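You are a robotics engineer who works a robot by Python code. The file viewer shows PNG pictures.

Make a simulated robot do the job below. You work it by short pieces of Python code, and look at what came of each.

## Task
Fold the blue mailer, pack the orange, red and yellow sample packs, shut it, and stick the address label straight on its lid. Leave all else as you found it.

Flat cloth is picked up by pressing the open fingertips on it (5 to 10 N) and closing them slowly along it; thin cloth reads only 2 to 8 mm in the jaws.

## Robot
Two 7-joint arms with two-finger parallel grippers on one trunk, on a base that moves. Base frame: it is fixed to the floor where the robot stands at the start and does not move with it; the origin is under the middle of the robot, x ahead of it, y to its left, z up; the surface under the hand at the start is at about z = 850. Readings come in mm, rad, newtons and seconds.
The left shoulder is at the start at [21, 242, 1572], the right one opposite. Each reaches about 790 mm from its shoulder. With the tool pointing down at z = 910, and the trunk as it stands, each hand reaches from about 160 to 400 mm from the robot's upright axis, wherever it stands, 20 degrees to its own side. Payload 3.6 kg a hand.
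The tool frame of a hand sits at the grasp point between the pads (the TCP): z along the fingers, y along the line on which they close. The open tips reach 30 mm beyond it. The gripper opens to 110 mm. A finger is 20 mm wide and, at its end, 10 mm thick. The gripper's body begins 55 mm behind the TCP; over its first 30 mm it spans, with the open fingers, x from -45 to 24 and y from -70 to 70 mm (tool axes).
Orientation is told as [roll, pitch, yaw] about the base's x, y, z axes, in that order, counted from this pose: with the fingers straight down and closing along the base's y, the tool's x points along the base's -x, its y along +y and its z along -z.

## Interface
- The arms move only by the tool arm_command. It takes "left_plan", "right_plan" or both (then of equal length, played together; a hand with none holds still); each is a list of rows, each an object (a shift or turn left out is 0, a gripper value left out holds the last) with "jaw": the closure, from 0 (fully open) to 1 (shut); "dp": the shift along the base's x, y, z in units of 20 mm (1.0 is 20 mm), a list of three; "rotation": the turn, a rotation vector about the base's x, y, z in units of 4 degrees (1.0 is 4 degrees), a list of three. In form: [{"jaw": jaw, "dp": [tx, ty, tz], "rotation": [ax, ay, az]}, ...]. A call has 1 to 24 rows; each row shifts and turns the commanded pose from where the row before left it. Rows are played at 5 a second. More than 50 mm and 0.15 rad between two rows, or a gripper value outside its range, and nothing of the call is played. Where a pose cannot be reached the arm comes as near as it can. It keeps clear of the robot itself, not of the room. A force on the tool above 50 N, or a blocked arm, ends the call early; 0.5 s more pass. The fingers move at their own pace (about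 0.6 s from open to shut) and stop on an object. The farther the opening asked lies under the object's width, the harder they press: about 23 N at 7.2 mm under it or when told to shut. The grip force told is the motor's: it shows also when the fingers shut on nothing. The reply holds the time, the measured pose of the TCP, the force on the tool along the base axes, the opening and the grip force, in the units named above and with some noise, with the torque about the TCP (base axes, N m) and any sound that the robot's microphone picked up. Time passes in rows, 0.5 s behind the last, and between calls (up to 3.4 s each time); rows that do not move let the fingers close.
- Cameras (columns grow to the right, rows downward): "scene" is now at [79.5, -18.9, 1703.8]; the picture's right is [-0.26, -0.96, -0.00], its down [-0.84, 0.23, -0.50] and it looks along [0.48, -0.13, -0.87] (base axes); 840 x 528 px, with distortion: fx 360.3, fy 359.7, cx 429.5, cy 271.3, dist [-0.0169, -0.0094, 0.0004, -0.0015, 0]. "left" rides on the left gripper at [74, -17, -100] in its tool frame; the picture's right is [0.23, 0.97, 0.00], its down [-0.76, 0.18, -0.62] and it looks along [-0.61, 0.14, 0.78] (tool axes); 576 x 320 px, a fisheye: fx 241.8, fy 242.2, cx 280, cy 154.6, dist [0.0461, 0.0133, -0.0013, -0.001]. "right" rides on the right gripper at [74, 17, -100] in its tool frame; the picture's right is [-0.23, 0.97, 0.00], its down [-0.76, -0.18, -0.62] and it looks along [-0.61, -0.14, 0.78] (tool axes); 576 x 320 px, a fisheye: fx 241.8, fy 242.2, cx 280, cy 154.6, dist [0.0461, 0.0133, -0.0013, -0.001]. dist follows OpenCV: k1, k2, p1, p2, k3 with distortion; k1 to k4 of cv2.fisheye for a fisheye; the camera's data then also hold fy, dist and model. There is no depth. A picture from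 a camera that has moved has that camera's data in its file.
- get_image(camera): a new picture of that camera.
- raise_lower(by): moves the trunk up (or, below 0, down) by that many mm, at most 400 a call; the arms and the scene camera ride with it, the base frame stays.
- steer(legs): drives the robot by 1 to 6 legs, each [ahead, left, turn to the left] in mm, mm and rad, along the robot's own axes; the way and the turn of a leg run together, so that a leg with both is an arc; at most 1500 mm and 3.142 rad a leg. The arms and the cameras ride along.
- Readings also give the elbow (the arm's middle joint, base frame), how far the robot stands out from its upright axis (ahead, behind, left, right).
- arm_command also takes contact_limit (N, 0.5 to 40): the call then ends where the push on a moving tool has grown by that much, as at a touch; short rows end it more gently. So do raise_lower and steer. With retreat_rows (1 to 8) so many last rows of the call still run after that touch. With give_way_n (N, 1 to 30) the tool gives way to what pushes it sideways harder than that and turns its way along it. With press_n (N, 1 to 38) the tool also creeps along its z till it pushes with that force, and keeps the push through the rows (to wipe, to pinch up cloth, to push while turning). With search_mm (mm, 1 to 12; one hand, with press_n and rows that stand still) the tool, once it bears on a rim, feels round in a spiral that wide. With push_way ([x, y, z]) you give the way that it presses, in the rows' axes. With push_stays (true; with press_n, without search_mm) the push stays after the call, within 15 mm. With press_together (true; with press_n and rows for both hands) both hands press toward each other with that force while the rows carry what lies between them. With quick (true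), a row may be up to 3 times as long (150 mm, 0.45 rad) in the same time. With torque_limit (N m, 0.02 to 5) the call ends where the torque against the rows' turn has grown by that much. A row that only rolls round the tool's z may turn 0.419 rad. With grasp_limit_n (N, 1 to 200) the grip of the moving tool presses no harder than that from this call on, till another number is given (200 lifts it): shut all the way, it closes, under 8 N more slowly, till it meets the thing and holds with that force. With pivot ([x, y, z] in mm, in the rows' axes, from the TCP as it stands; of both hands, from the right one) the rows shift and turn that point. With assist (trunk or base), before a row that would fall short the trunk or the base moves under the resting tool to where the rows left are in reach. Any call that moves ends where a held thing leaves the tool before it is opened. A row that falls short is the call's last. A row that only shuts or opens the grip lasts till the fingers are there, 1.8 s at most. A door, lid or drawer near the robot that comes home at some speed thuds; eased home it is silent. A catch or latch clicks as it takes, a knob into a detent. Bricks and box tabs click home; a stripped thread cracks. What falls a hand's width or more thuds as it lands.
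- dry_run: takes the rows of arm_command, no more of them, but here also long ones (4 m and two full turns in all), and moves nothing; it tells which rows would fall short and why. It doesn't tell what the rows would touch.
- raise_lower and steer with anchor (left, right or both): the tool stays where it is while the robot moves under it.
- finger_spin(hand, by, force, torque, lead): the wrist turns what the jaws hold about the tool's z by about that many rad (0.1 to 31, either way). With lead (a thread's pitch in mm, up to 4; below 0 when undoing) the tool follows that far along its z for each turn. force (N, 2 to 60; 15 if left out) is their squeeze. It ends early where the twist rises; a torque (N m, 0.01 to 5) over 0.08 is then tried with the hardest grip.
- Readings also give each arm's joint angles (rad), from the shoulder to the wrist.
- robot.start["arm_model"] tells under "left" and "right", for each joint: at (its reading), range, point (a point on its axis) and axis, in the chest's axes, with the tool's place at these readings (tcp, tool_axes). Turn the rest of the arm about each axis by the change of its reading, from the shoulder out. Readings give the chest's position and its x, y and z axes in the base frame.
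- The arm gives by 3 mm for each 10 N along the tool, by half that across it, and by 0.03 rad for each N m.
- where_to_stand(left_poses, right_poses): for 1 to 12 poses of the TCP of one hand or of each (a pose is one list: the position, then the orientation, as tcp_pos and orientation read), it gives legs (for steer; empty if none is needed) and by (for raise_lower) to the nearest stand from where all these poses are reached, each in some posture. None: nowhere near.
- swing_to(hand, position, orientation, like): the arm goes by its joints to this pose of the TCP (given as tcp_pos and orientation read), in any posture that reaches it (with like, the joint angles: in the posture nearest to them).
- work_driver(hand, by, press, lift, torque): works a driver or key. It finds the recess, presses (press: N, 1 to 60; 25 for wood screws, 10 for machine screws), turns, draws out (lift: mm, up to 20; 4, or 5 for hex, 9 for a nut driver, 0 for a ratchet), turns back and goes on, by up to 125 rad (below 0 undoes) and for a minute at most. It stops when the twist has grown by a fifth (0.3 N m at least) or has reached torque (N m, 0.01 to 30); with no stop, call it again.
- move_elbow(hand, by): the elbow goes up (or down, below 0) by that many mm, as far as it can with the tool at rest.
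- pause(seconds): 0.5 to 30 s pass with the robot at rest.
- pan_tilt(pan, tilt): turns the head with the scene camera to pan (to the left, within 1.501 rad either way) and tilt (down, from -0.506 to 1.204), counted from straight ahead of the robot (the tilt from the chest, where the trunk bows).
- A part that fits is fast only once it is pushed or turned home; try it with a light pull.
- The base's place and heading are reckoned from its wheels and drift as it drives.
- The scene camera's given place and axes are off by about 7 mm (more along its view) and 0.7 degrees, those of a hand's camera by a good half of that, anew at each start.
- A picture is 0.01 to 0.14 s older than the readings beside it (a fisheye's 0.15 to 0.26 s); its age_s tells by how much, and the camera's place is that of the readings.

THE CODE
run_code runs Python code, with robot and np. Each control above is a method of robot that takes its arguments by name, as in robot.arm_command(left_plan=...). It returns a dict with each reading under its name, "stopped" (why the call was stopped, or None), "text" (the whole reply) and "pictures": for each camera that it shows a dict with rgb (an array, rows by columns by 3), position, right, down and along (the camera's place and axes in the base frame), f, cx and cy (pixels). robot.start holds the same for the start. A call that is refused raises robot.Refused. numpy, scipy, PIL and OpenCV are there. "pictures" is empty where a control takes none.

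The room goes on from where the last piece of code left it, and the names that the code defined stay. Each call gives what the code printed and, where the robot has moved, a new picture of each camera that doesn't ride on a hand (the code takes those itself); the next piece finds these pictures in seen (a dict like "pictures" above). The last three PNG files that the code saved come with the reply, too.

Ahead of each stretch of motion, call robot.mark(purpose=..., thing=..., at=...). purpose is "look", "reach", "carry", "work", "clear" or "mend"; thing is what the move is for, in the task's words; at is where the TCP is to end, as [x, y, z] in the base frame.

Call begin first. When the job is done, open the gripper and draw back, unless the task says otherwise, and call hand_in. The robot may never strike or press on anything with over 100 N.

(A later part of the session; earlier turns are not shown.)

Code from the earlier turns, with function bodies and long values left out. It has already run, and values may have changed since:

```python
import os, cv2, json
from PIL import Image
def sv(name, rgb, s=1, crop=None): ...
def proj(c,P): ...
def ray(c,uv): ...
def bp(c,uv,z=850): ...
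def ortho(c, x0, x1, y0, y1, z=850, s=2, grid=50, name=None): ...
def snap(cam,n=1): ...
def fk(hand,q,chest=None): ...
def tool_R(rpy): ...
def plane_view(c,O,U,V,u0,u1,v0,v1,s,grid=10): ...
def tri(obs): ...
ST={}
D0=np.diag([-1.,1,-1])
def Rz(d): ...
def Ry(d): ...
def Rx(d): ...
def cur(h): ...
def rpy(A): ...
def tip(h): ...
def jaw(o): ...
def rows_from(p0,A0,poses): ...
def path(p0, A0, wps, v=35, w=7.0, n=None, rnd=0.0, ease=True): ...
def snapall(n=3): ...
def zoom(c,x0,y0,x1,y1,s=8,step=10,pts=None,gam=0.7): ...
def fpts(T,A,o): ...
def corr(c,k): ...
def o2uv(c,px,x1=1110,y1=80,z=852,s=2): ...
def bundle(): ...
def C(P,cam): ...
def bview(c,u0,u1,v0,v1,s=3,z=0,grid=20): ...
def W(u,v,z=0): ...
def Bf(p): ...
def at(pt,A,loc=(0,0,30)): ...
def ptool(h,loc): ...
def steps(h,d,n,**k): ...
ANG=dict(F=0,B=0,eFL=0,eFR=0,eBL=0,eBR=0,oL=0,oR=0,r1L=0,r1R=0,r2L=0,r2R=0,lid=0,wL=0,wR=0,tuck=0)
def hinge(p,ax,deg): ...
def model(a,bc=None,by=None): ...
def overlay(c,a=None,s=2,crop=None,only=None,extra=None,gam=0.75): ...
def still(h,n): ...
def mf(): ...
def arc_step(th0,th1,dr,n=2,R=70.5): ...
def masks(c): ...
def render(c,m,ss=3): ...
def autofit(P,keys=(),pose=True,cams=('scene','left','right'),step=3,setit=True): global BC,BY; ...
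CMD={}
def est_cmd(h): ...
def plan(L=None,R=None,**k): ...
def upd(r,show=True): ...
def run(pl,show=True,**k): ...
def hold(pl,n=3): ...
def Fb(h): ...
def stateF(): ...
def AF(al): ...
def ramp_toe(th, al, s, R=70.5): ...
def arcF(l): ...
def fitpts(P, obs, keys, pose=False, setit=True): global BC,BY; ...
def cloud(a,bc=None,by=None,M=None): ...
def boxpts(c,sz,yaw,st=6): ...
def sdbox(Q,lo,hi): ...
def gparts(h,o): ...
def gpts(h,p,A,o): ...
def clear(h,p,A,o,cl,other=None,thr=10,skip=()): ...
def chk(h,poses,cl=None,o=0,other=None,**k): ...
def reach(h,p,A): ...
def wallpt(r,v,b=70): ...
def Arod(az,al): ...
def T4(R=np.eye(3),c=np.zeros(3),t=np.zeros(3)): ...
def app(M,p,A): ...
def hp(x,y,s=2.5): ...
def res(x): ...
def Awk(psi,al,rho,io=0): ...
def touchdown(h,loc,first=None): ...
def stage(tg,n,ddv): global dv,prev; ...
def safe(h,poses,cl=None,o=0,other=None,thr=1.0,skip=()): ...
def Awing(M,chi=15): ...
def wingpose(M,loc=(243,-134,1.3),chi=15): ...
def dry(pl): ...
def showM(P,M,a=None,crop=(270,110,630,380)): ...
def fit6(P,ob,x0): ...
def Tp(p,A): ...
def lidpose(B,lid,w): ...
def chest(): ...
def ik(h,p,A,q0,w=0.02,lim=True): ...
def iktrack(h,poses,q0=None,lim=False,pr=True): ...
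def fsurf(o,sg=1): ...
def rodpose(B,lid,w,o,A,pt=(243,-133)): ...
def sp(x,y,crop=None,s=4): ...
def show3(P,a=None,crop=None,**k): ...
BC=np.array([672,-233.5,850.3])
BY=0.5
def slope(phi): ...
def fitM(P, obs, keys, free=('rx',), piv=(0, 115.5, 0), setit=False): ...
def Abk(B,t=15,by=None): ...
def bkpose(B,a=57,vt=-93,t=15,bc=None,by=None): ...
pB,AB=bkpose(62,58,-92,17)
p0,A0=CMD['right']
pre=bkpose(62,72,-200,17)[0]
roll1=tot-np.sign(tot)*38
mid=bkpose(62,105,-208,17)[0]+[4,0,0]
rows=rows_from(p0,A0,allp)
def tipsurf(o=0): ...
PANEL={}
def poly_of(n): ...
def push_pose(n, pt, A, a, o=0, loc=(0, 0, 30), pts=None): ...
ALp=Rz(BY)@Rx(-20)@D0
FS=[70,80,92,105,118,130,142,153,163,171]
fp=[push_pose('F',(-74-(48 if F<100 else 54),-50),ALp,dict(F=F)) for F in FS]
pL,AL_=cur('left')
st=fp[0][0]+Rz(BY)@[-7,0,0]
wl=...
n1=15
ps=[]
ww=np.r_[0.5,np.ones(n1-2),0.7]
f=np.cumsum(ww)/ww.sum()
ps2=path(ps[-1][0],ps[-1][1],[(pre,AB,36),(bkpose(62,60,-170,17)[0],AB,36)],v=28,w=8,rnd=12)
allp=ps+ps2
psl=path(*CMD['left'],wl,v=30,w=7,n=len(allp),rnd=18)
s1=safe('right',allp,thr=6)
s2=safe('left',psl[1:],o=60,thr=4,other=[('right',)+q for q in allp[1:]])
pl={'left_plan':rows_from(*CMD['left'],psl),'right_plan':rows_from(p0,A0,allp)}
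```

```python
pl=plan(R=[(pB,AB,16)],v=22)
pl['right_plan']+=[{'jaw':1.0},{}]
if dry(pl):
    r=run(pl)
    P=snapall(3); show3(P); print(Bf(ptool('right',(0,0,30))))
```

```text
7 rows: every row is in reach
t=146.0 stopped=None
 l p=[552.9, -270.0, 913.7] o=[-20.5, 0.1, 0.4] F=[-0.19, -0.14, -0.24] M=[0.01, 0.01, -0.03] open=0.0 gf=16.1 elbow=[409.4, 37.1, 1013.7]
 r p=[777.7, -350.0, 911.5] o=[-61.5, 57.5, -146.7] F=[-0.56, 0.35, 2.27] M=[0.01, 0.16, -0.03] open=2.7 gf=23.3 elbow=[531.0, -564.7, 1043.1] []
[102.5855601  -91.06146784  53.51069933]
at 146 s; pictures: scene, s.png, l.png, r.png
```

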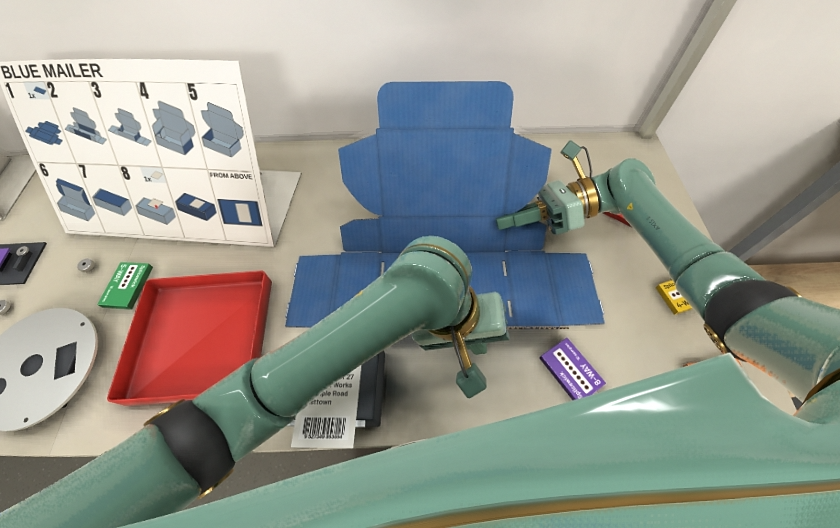

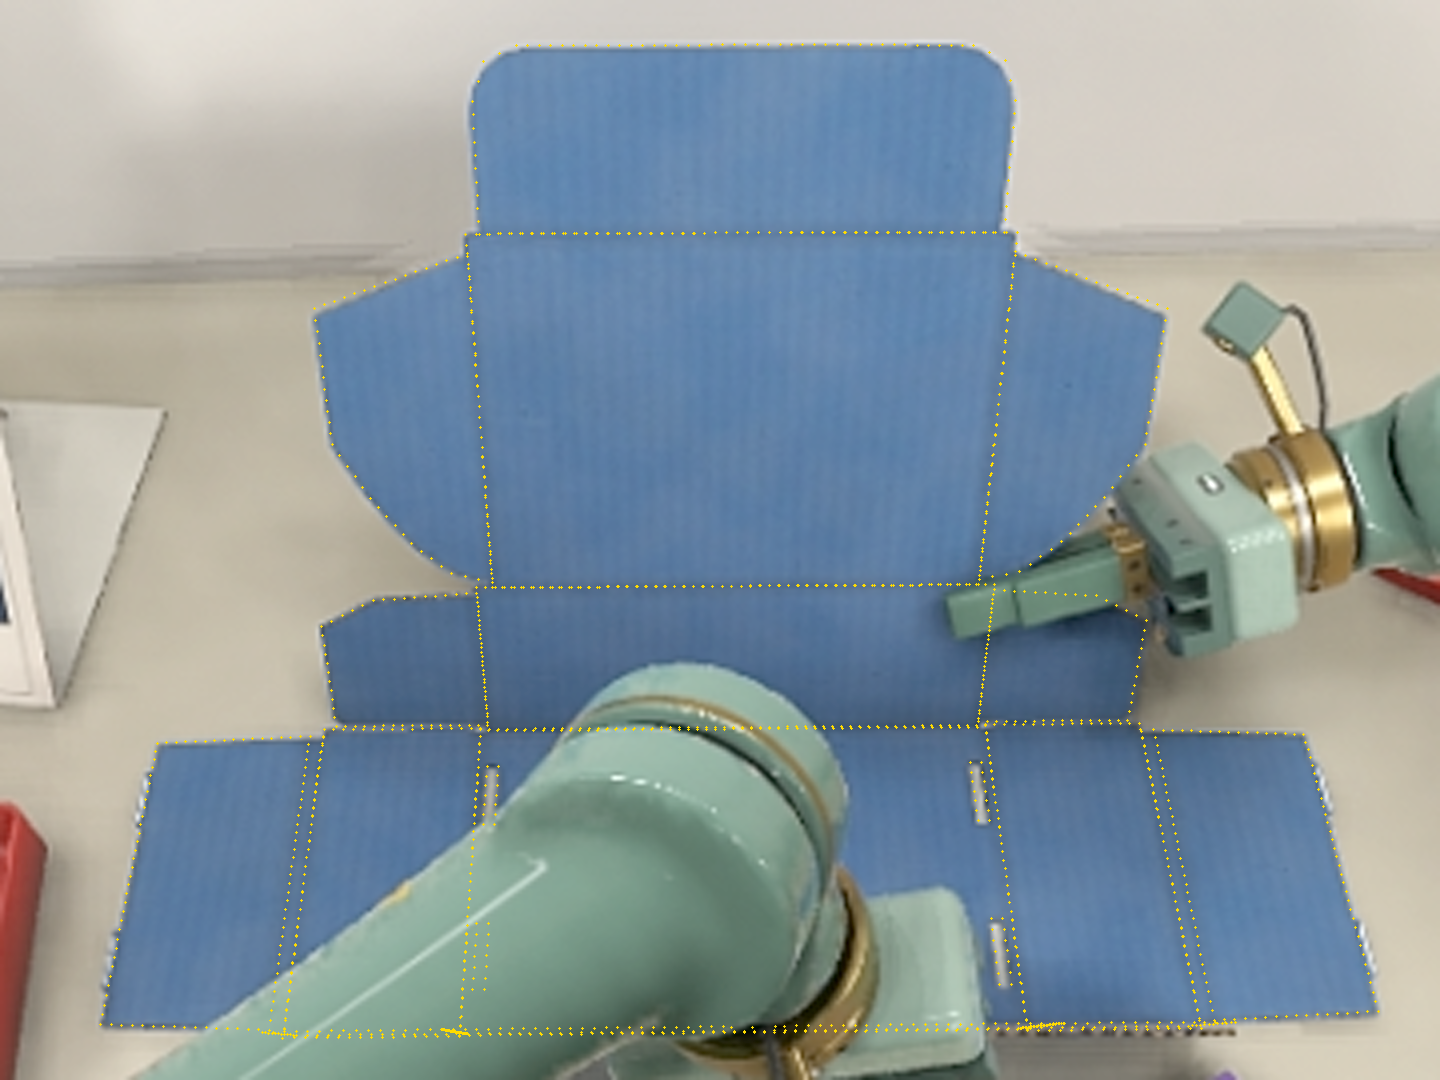

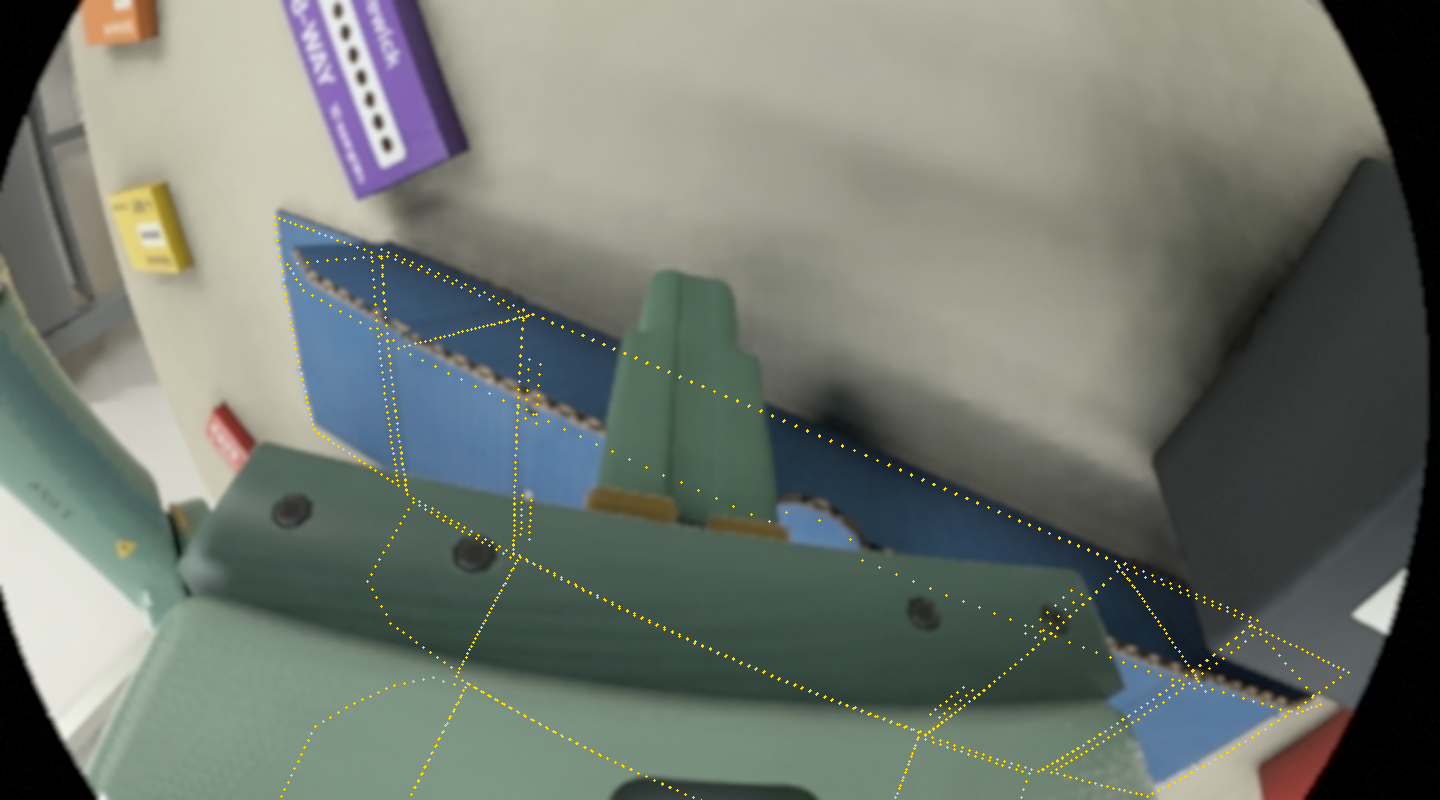

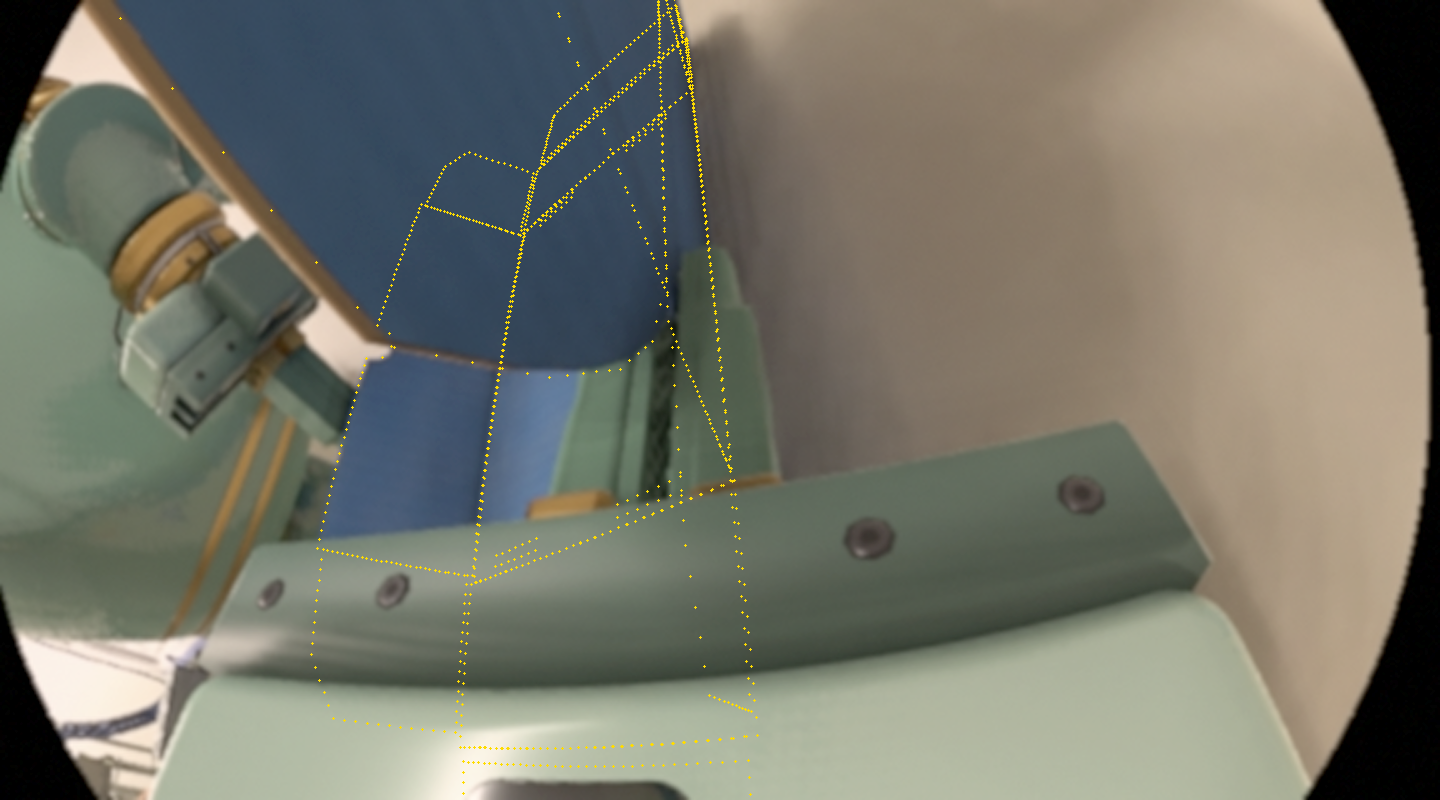

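```python
GRIP=dict(p=CMD['right'][0].copy(),A=CMD['right'][1].copy(),B=62.0,BC=BC.copy(),BY=BY)
robot.mark(purpose="work",thing="blue mailer front wall",at=fp[-1][0].round().tolist())
pl=plan(L=[r_[:3] for r_ in fp[:8]],v=16)
n=len(pl['left_plan']); h_=Rz(BY)@[np.cos(np.radians(62)),0,np.sin(np.radians(62))]
pl['right_plan']=[{'dp':(-0.8*h_/20).tolist()}]+[{} for i in range(n-1)]
if dry(pl):
    r=run(hold(pl,2)); print(Bf(ptool('left',(0,0,30)))); ANG['F']=153
    P=snapall(3); show3(P)
```

```text
8 rows: every row is in reach
t=148.2 stopped=None
 l p=[637.2, -271.7, 915.5] o=[-20.4, 1.0, 0.2] F=[-16.14, 3.65, 4.23] M=[0.06, 0.49, -0.04] open=0.0 gf=16.6 elbow=[450.6, 6.9, 1042.5]
 r p=[781.1, -354.3, 915.0] o=[-60.3, 59.1, -147.0] F=[13.45, -4.0, 6.73] M=[0.11, -0.63, -0.55] open=3.9 gf=23.1 elbow=[530.0, -566.4, 1045.2] []
[-33.65966998 -50.83628673  37.08560226]
at 149 s; pictures: scene, s.png, l.png, r.png
```

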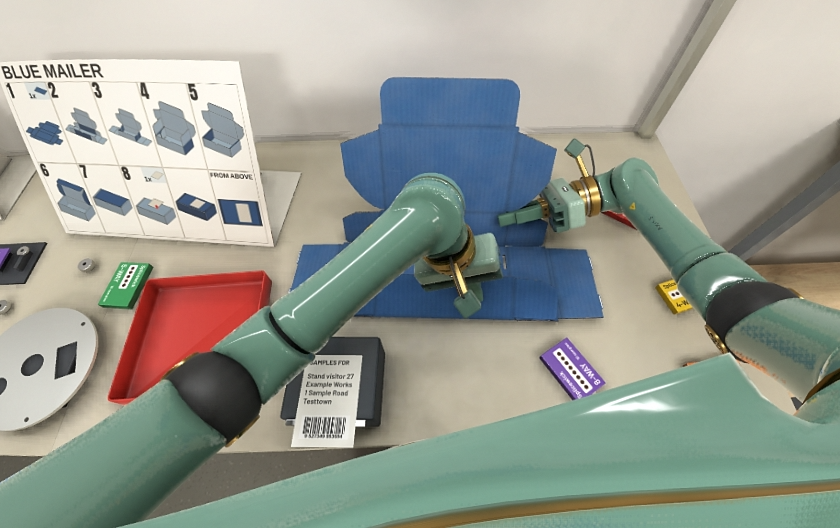

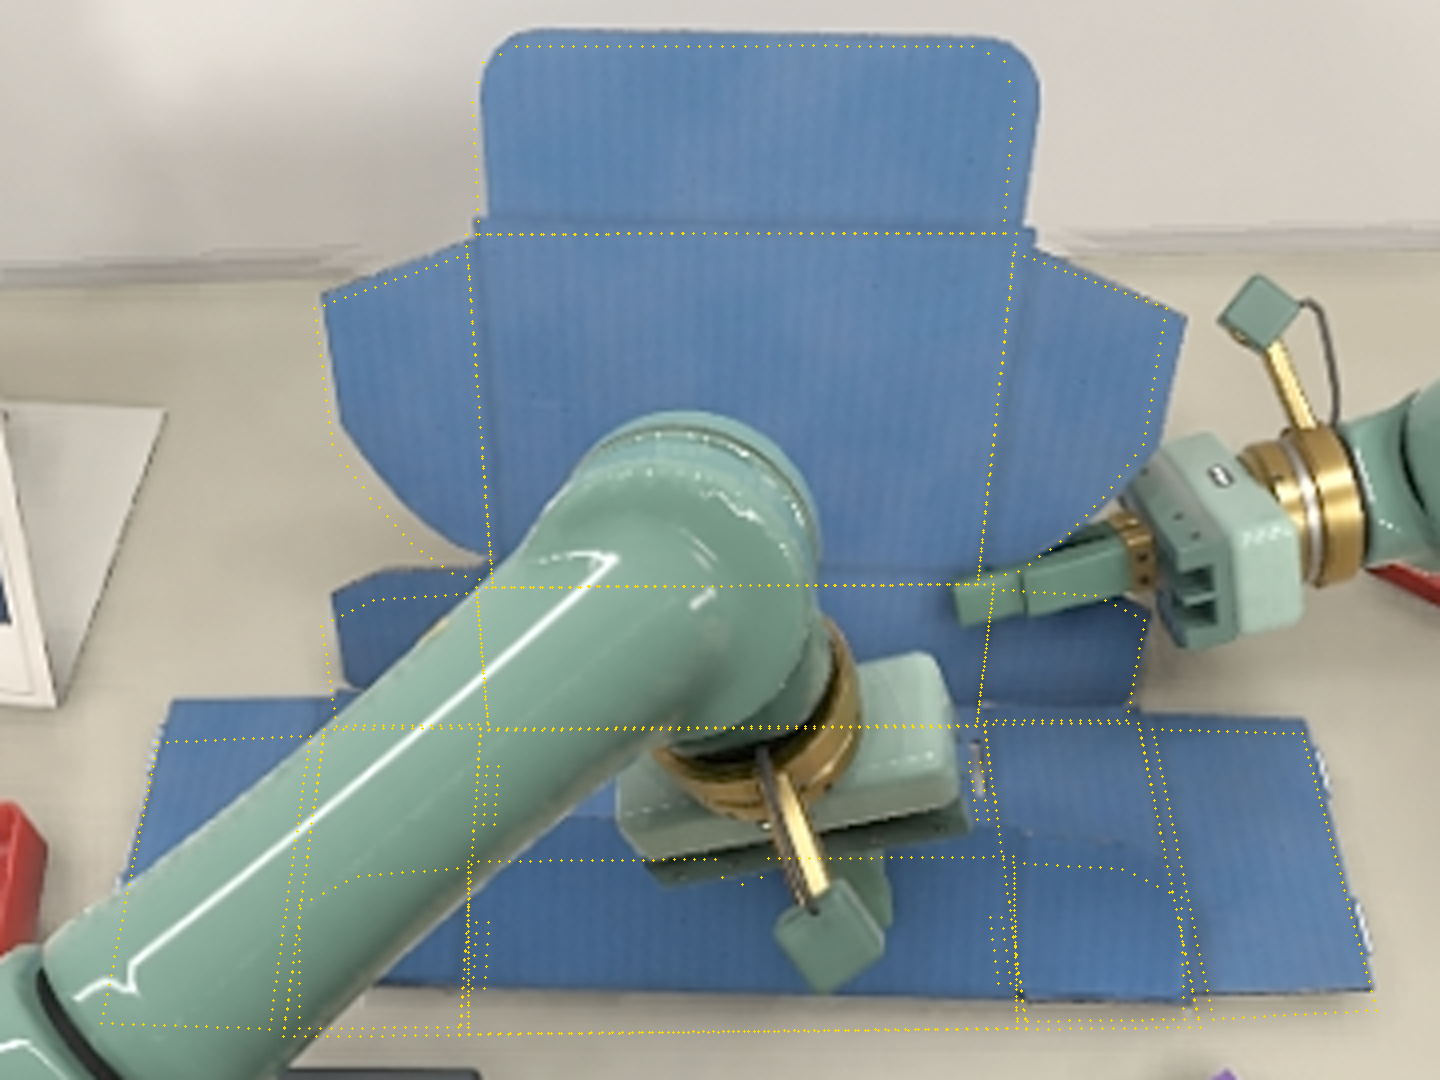

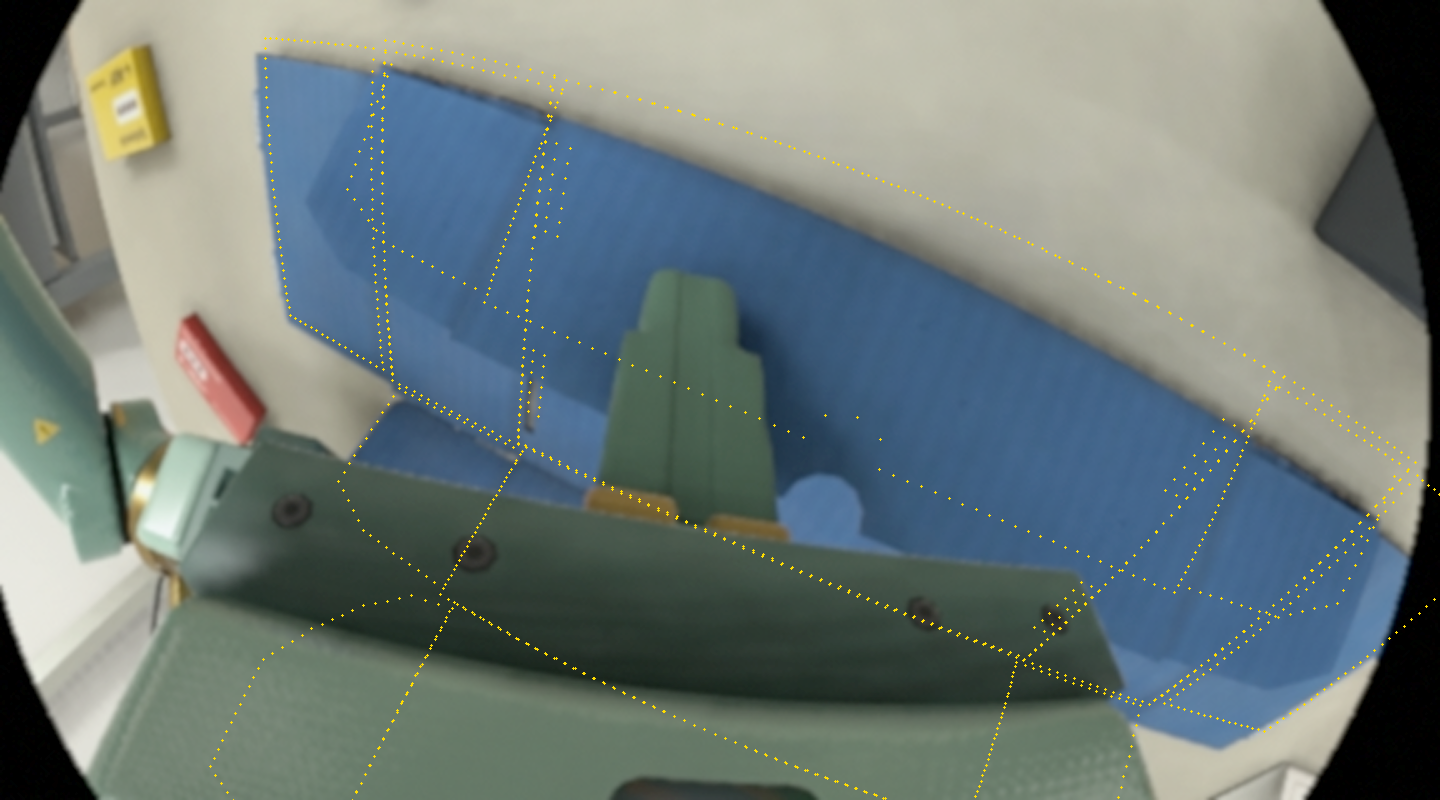

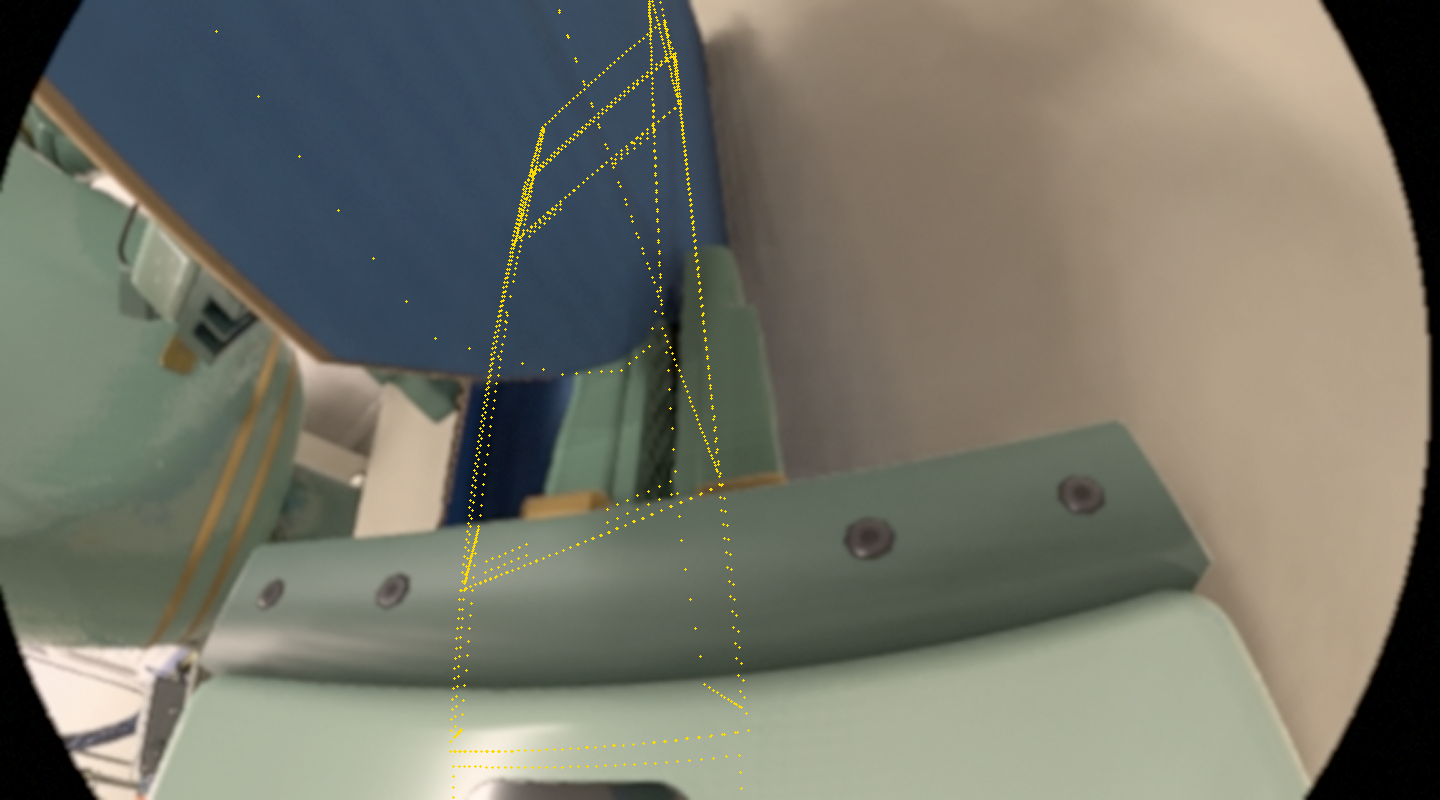

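```python
obs=[('left',hp(306,205),'eFR',(-127,-181)),('left',hp(385,68),'eFR',(-77,-181)),('left',hp(450,330),'F',(-144.5,-112)),('left',hp(1335,672),'eFL',(-127,181)),('left',hp(1165,662),'F',(-144.5,112)),
('left',hp(555,118),'base',(-74,-114)),('left',hp(1252,445),'base',(-74,114)),('left',hp(256,53),'iR',(-68,-262)),('left',hp(288,320),'iR',(68,-262)),('left',hp(1220,748),'iL',(68,262)),
('scene',sp(173,700),'iL',(68,262)),('scene',sp(1306,720),'iR',(68,-262)),('scene',sp(1374,988),'iR',(-68,-262)),('scene',sp(322,293),'wL',(262,166)),('scene',sp(1187,318),'wR',(262,-166)),('scene',sp(331,597),'eBL',(127,181))]
a,M=fitM(P,obs,['F','B','lid'],free=('tu','tv','tz','rz','rx','ry'),piv=(0,0,0))
model(a); Mw=M@model.TM['F']; p,A=cur('left')
for loc in[(-10,10,30),(-10,-10,30),(10,10,30),(10,-10,30)]: print(loc,(np.linalg.inv(Mw)@np.r_[p+A@np.array(loc),1])[:3].round(1),Bf(p+A@np.array(loc)).round(1))
print(Bf(CMD['left'][0]+CMD['left'][1]@[-10,10,30]))
```

```text
fit {'tu': 14.9, 'tv': 0.6, 'tz': 2.2, 'rz': -2.5, 'rx': -0.4, 'ry': 2.6} {'F': 136.2, 'B': 74.3, 'lid': -3.7} [ 1.5  0.3  0.4  2.9 -2.8  2.6 -4.7 -1.3  1.9  1.7 -0.4 -0.7  0.4 -2.
  0.2 -1.3 -0.1 -0.2  0.4  0.1  0.4 -0.2 -0.3  1.6 -0.7  1.8 -0.2  0.1
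  0.8 -0.7  0.2  0.1]
(-10, 10, 30) [-118.8  -44.     7.1] [-23.7 -41.5  33.4]
(-10, -10, 30) [-123.9  -62.8    2.5] [-23.6 -60.2  40.4]
(10, 10, 30) [-104.   -44.8   -6.4] [-43.7 -41.4  33.8]
(10, -10, 30) [-109.1  -63.5  -10.9] [-43.6 -60.2  40.8]
[-20.19280392 -40.60307379  31.44855562]
at 149 s; pictures: none, as the robot has not moved
```

```python
LC=(-10,10,30)
wl=[(at(W(-31,-41,25),ALp,LC),ALp,0),(at(W(-31.5,-41,16),ALp,LC),ALp,0)]
pl=plan(L=wl,v=7)
r=run(hold(pl,2)); print(Bf(ptool('left',LC))); ANG['F']=158
P=snapall(3); show3(P)
```

```text
t=150.4 stopped=None
 l p=[631.8, -272.2, 908.6] o=[-20.8, -0.5, 0.4] F=[-0.74, 3.92, 21.38] M=[-0.01, -0.2, 0.05] open=0.0 gf=16.3 elbow=[441.5, 11.0, 1035.2]
 r p=[781.2, -352.6, 912.3] o=[-60.4, 58.6, -146.6] F=[10.29, -3.63, 4.78] M=[0.01, -0.48, -0.33] open=3.0 gf=23.3 elbow=[527.7, -567.0, 1043.3] []
[-28.23600945 -42.15174893  26.79540134]
at 151 s; pictures: scene, s.png, l.png, r.png
```

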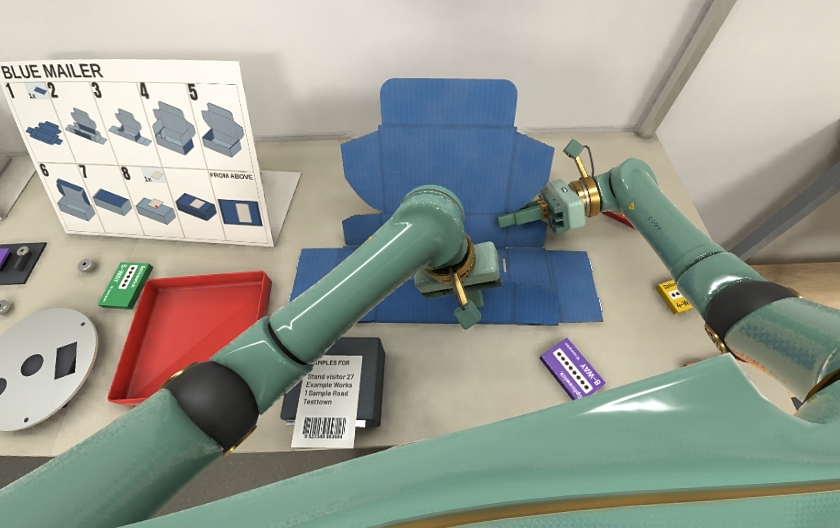

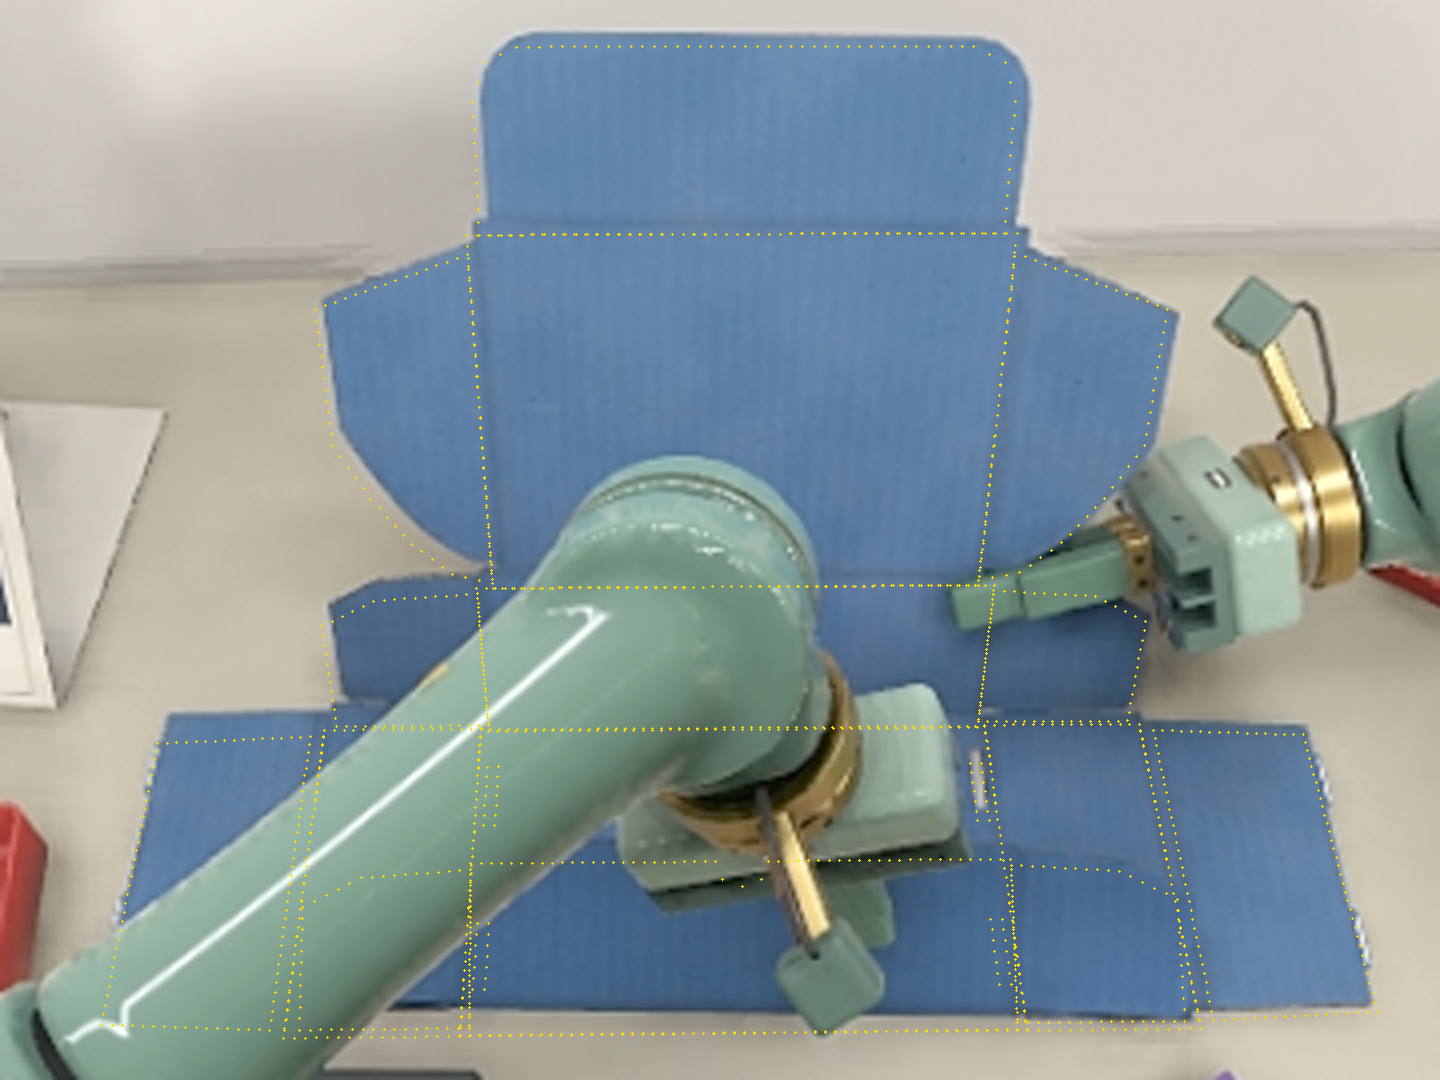

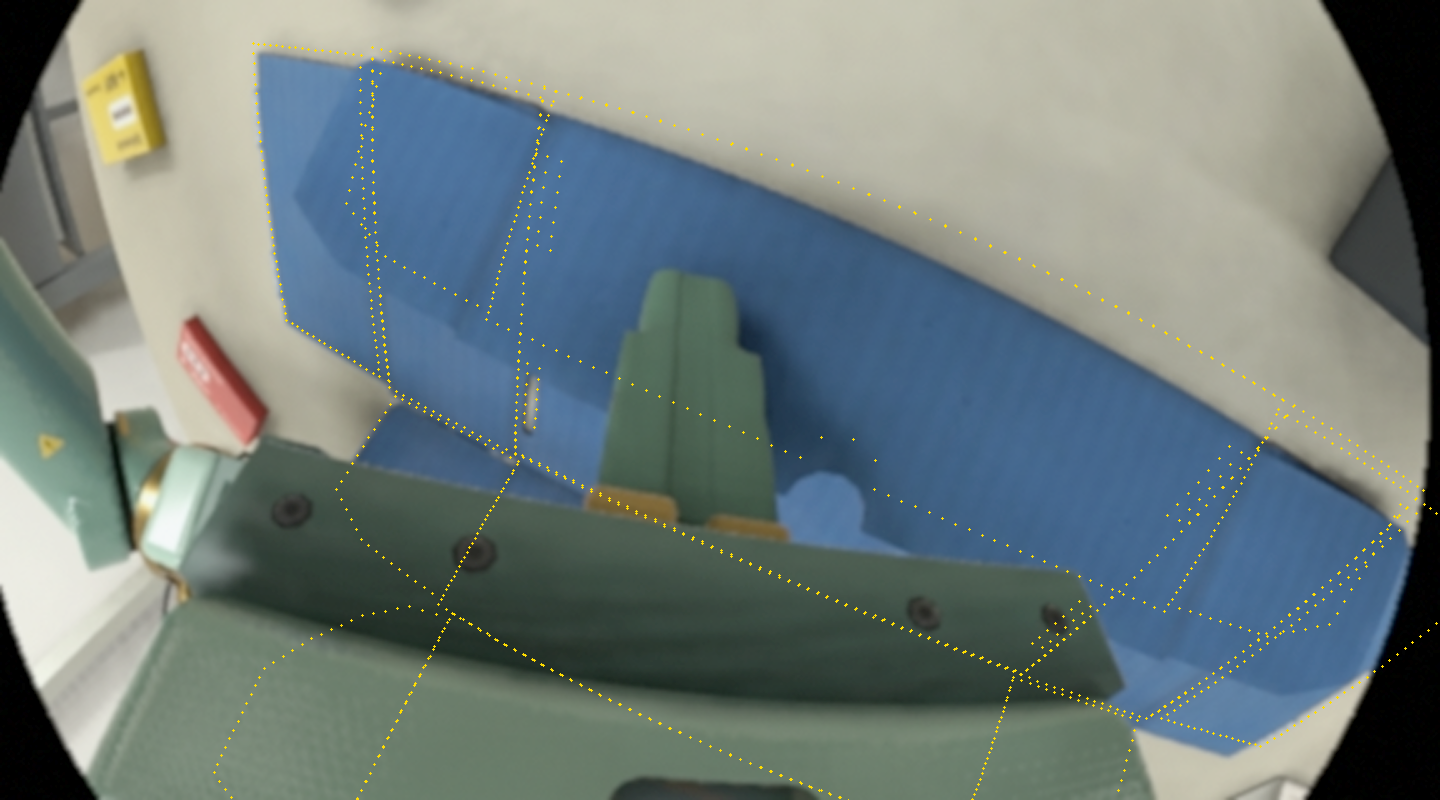

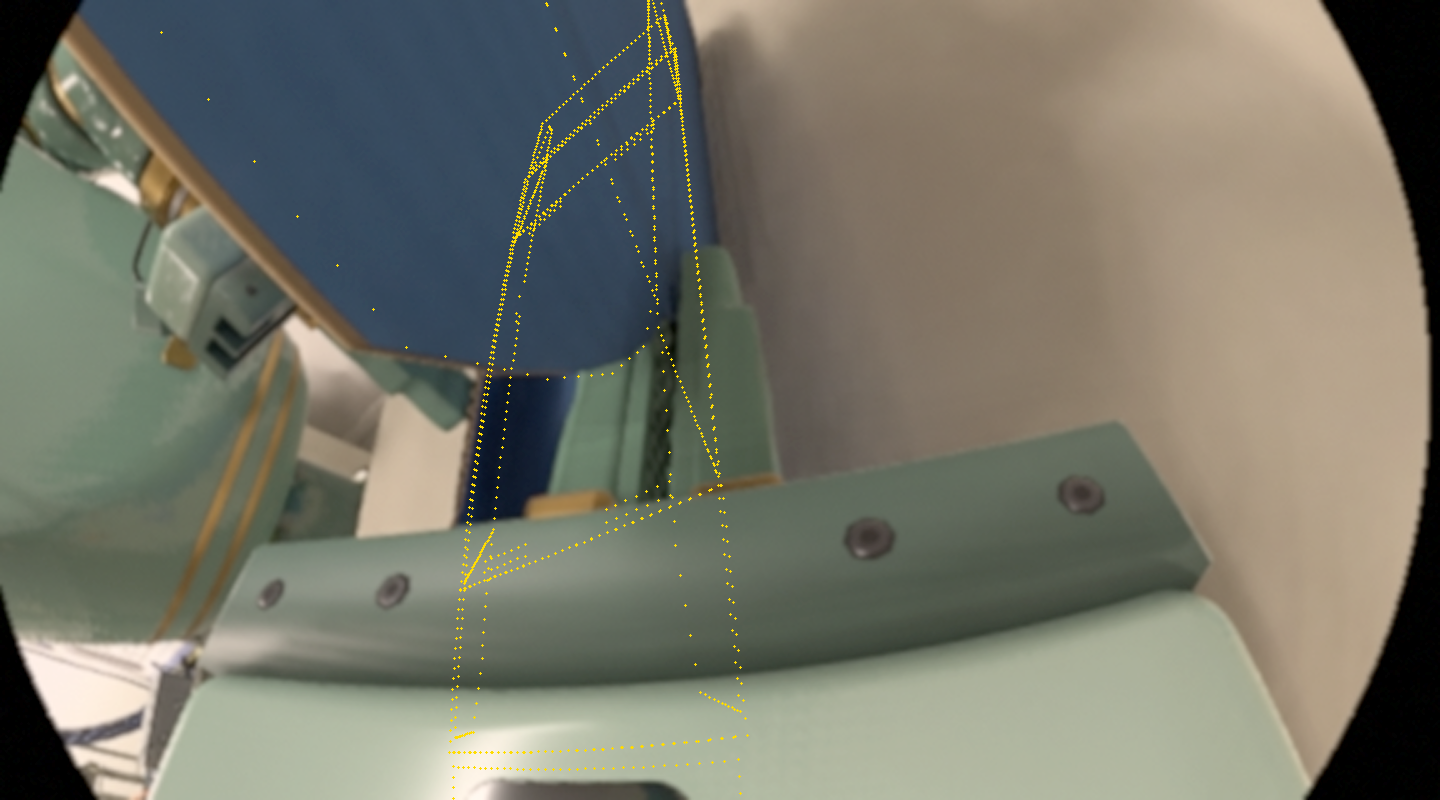

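```python
obs=[('left',hp(293,193),'eFR',(-127,-181)),('left',hp(362,62),'eFR',(-77,-181)),('left',hp(455,330),'F',(-144.5,-112)),('left',hp(1365,680),'eFL',(-127,181)),('left',hp(1165,662),'F',(-144.5,112)),
('left',hp(547,110),'base',(-74,-114)),('left',hp(1272,447),'base',(-74,114)),('left',hp(257,53),'iR',(-68,-262)),('left',hp(286,322),'iR',(68,-262)),('left',hp(1228,756),'iL',(68,262)),
('scene',sp(167,715),'iL',(68,262)),('scene',sp(1308,726),'iR',(68,-262)),('scene',sp(1374,1003),'iR',(-68,-262)),('scene',sp(322,298),'wL',(262,166)),('scene',sp(1180,315),'wR',(262,-166)),('scene',sp(328,605),'eBL',(127,181))]
a,M=fitM(P,obs,['F','B','lid'],free=('tu','tv','rz'),piv=(0,0,0))
model(a); Mw=M@model.TM['F']; p,A=cur('left')
for loc in[(-10,10,30),(-10,-10,30)]: print(loc,(np.linalg.inv(Mw)@np.r_[p+A@np.array(loc),1])[:3].round(1),Bf(p+A@np.array(loc)).round(1))
print(Bf(CMD['left'][0]+CMD['left'][1]@[-10,10,30]))
Image.fromarray(P['right']['rgb']).resize((1440,800),Image.LANCZOS).save('r.png')
```

```text
fit {'tu': 8.8, 'tv': -0.8, 'rz': -1.5} {'F': 137.1, 'B': 66.9, 'lid': -0.6} [  5.2   3.4   8.4   3.6  -7.2   0.3 -10.6  -3.8   6.5   2.5   1.1  -0.4
  -2.7  -4.9  -0.5  -2.   -0.3  -0.5   2.1   0.4   0.6   0.1  -0.4   1.4
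  -0.3   1.    0.2  -0.4   1.9  -0.5   0.7   0.2]
(-10, 10, 30) [-118.8  -42.3    9.5] [-28.2 -42.2  26.8]
(-10, -10, 30) [-123.9  -61.     4.6] [-28.3 -60.8  33.9]
[-31.5 -41.   16. ]
at 151 s; pictures: r.png
```

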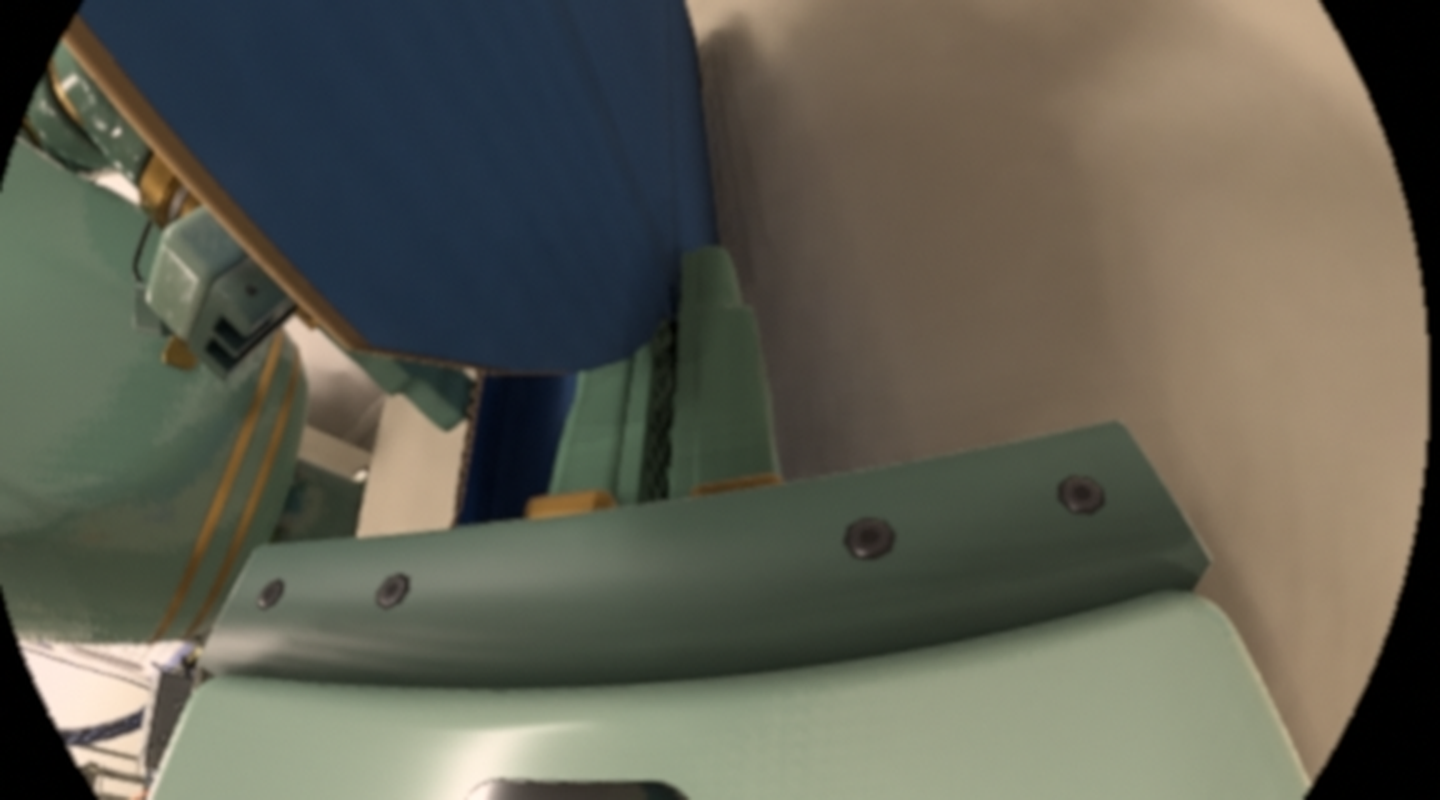

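```python
for i in range(2):
    r=upd(robot.pause(seconds=2.0))
```

```text
t=153.2 stopped=None
 l p=[629.7, -272.0, 906.8] o=[-20.7, -0.4, 0.5] F=[0.28, 2.23, 18.63] M=[-0.02, -0.2, 0.01] open=0.0 gf=16.4 elbow=[439.8, 11.9, 1037.4]
 r p=[780.6, -353.1, 912.3] o=[-60.6, 58.6, -146.7] F=[8.83, -2.88, 4.09] M=[0.07, -0.4, -0.25] open=2.9 gf=23.4 elbow=[527.7, -567.0, 1043.3] []
t=155.2 stopped=None
 l p=[629.6, -272.0, 906.3] o=[-20.7, -0.3, 0.5] F=[0.1, 2.18, 16.88] M=[0.01, -0.15, -0.02] open=0.0 gf=16.1 elbow=[439.8, 11.9, 1037.4]
 r p=[780.4, -353.1, 912.2] o=[-60.7, 58.4, -146.7] F=[8.14, -2.75, 3.98] M=[0.04, -0.38, -0.24] open=2.9 gf=22.5 elbow=[527.7, -567.0, 1043.3] []
at 155 s; pictures: scene
```

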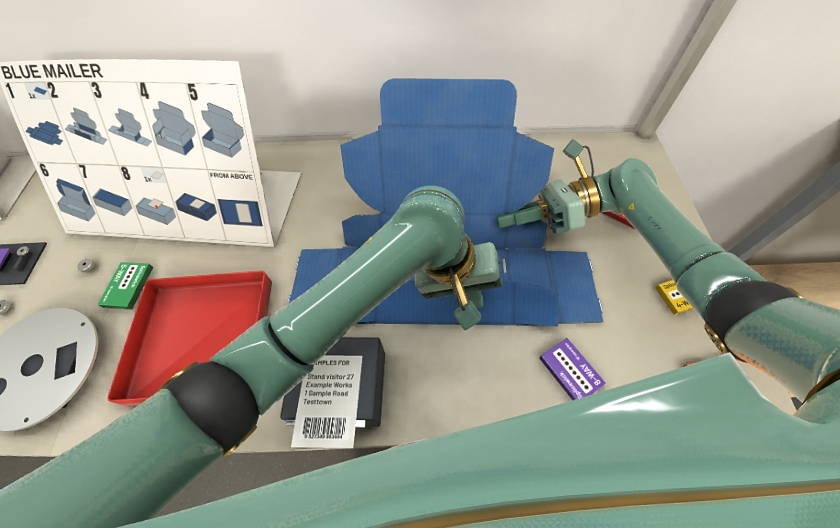

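```python
wl=[(at(W(u,-41,z),ALp,LC),ALp,0) for u,z in[(-38,33),(-54,45),(-74,55),(-95,66),(-102,82)]]
robot.mark(purpose="clear",thing="blue mailer front wall",at=wl[-1][0].round().tolist())
pl=plan(L=wl,v=18,rnd=6)
if dry(pl):
    r=run(hold(pl,1)); ANG['F']=75
    P=snapall(3); show3(P)
```

```text
7 rows: every row is in reach
t=157.0 stopped=None
 l p=[558.4, -271.9, 964.8] o=[-20.5, -0.1, 0.5] F=[-0.2, -1.2, -0.3] M=[-0.02, 0.0, 0.0] open=0.0 gf=16.6 elbow=[429.5, 29.7, 1029.9]
 r p=[778.8, -350.4, 909.8] o=[-61.2, 57.8, -146.5] F=[1.3, -0.2, 4.0] M=[-0.09, 0.07, -0.03] open=2.7 gf=23.1 elbow=[528.4, -568.4, 1044.1] []
at 157 s; pictures: scene, s.png, l.png, r.png
```

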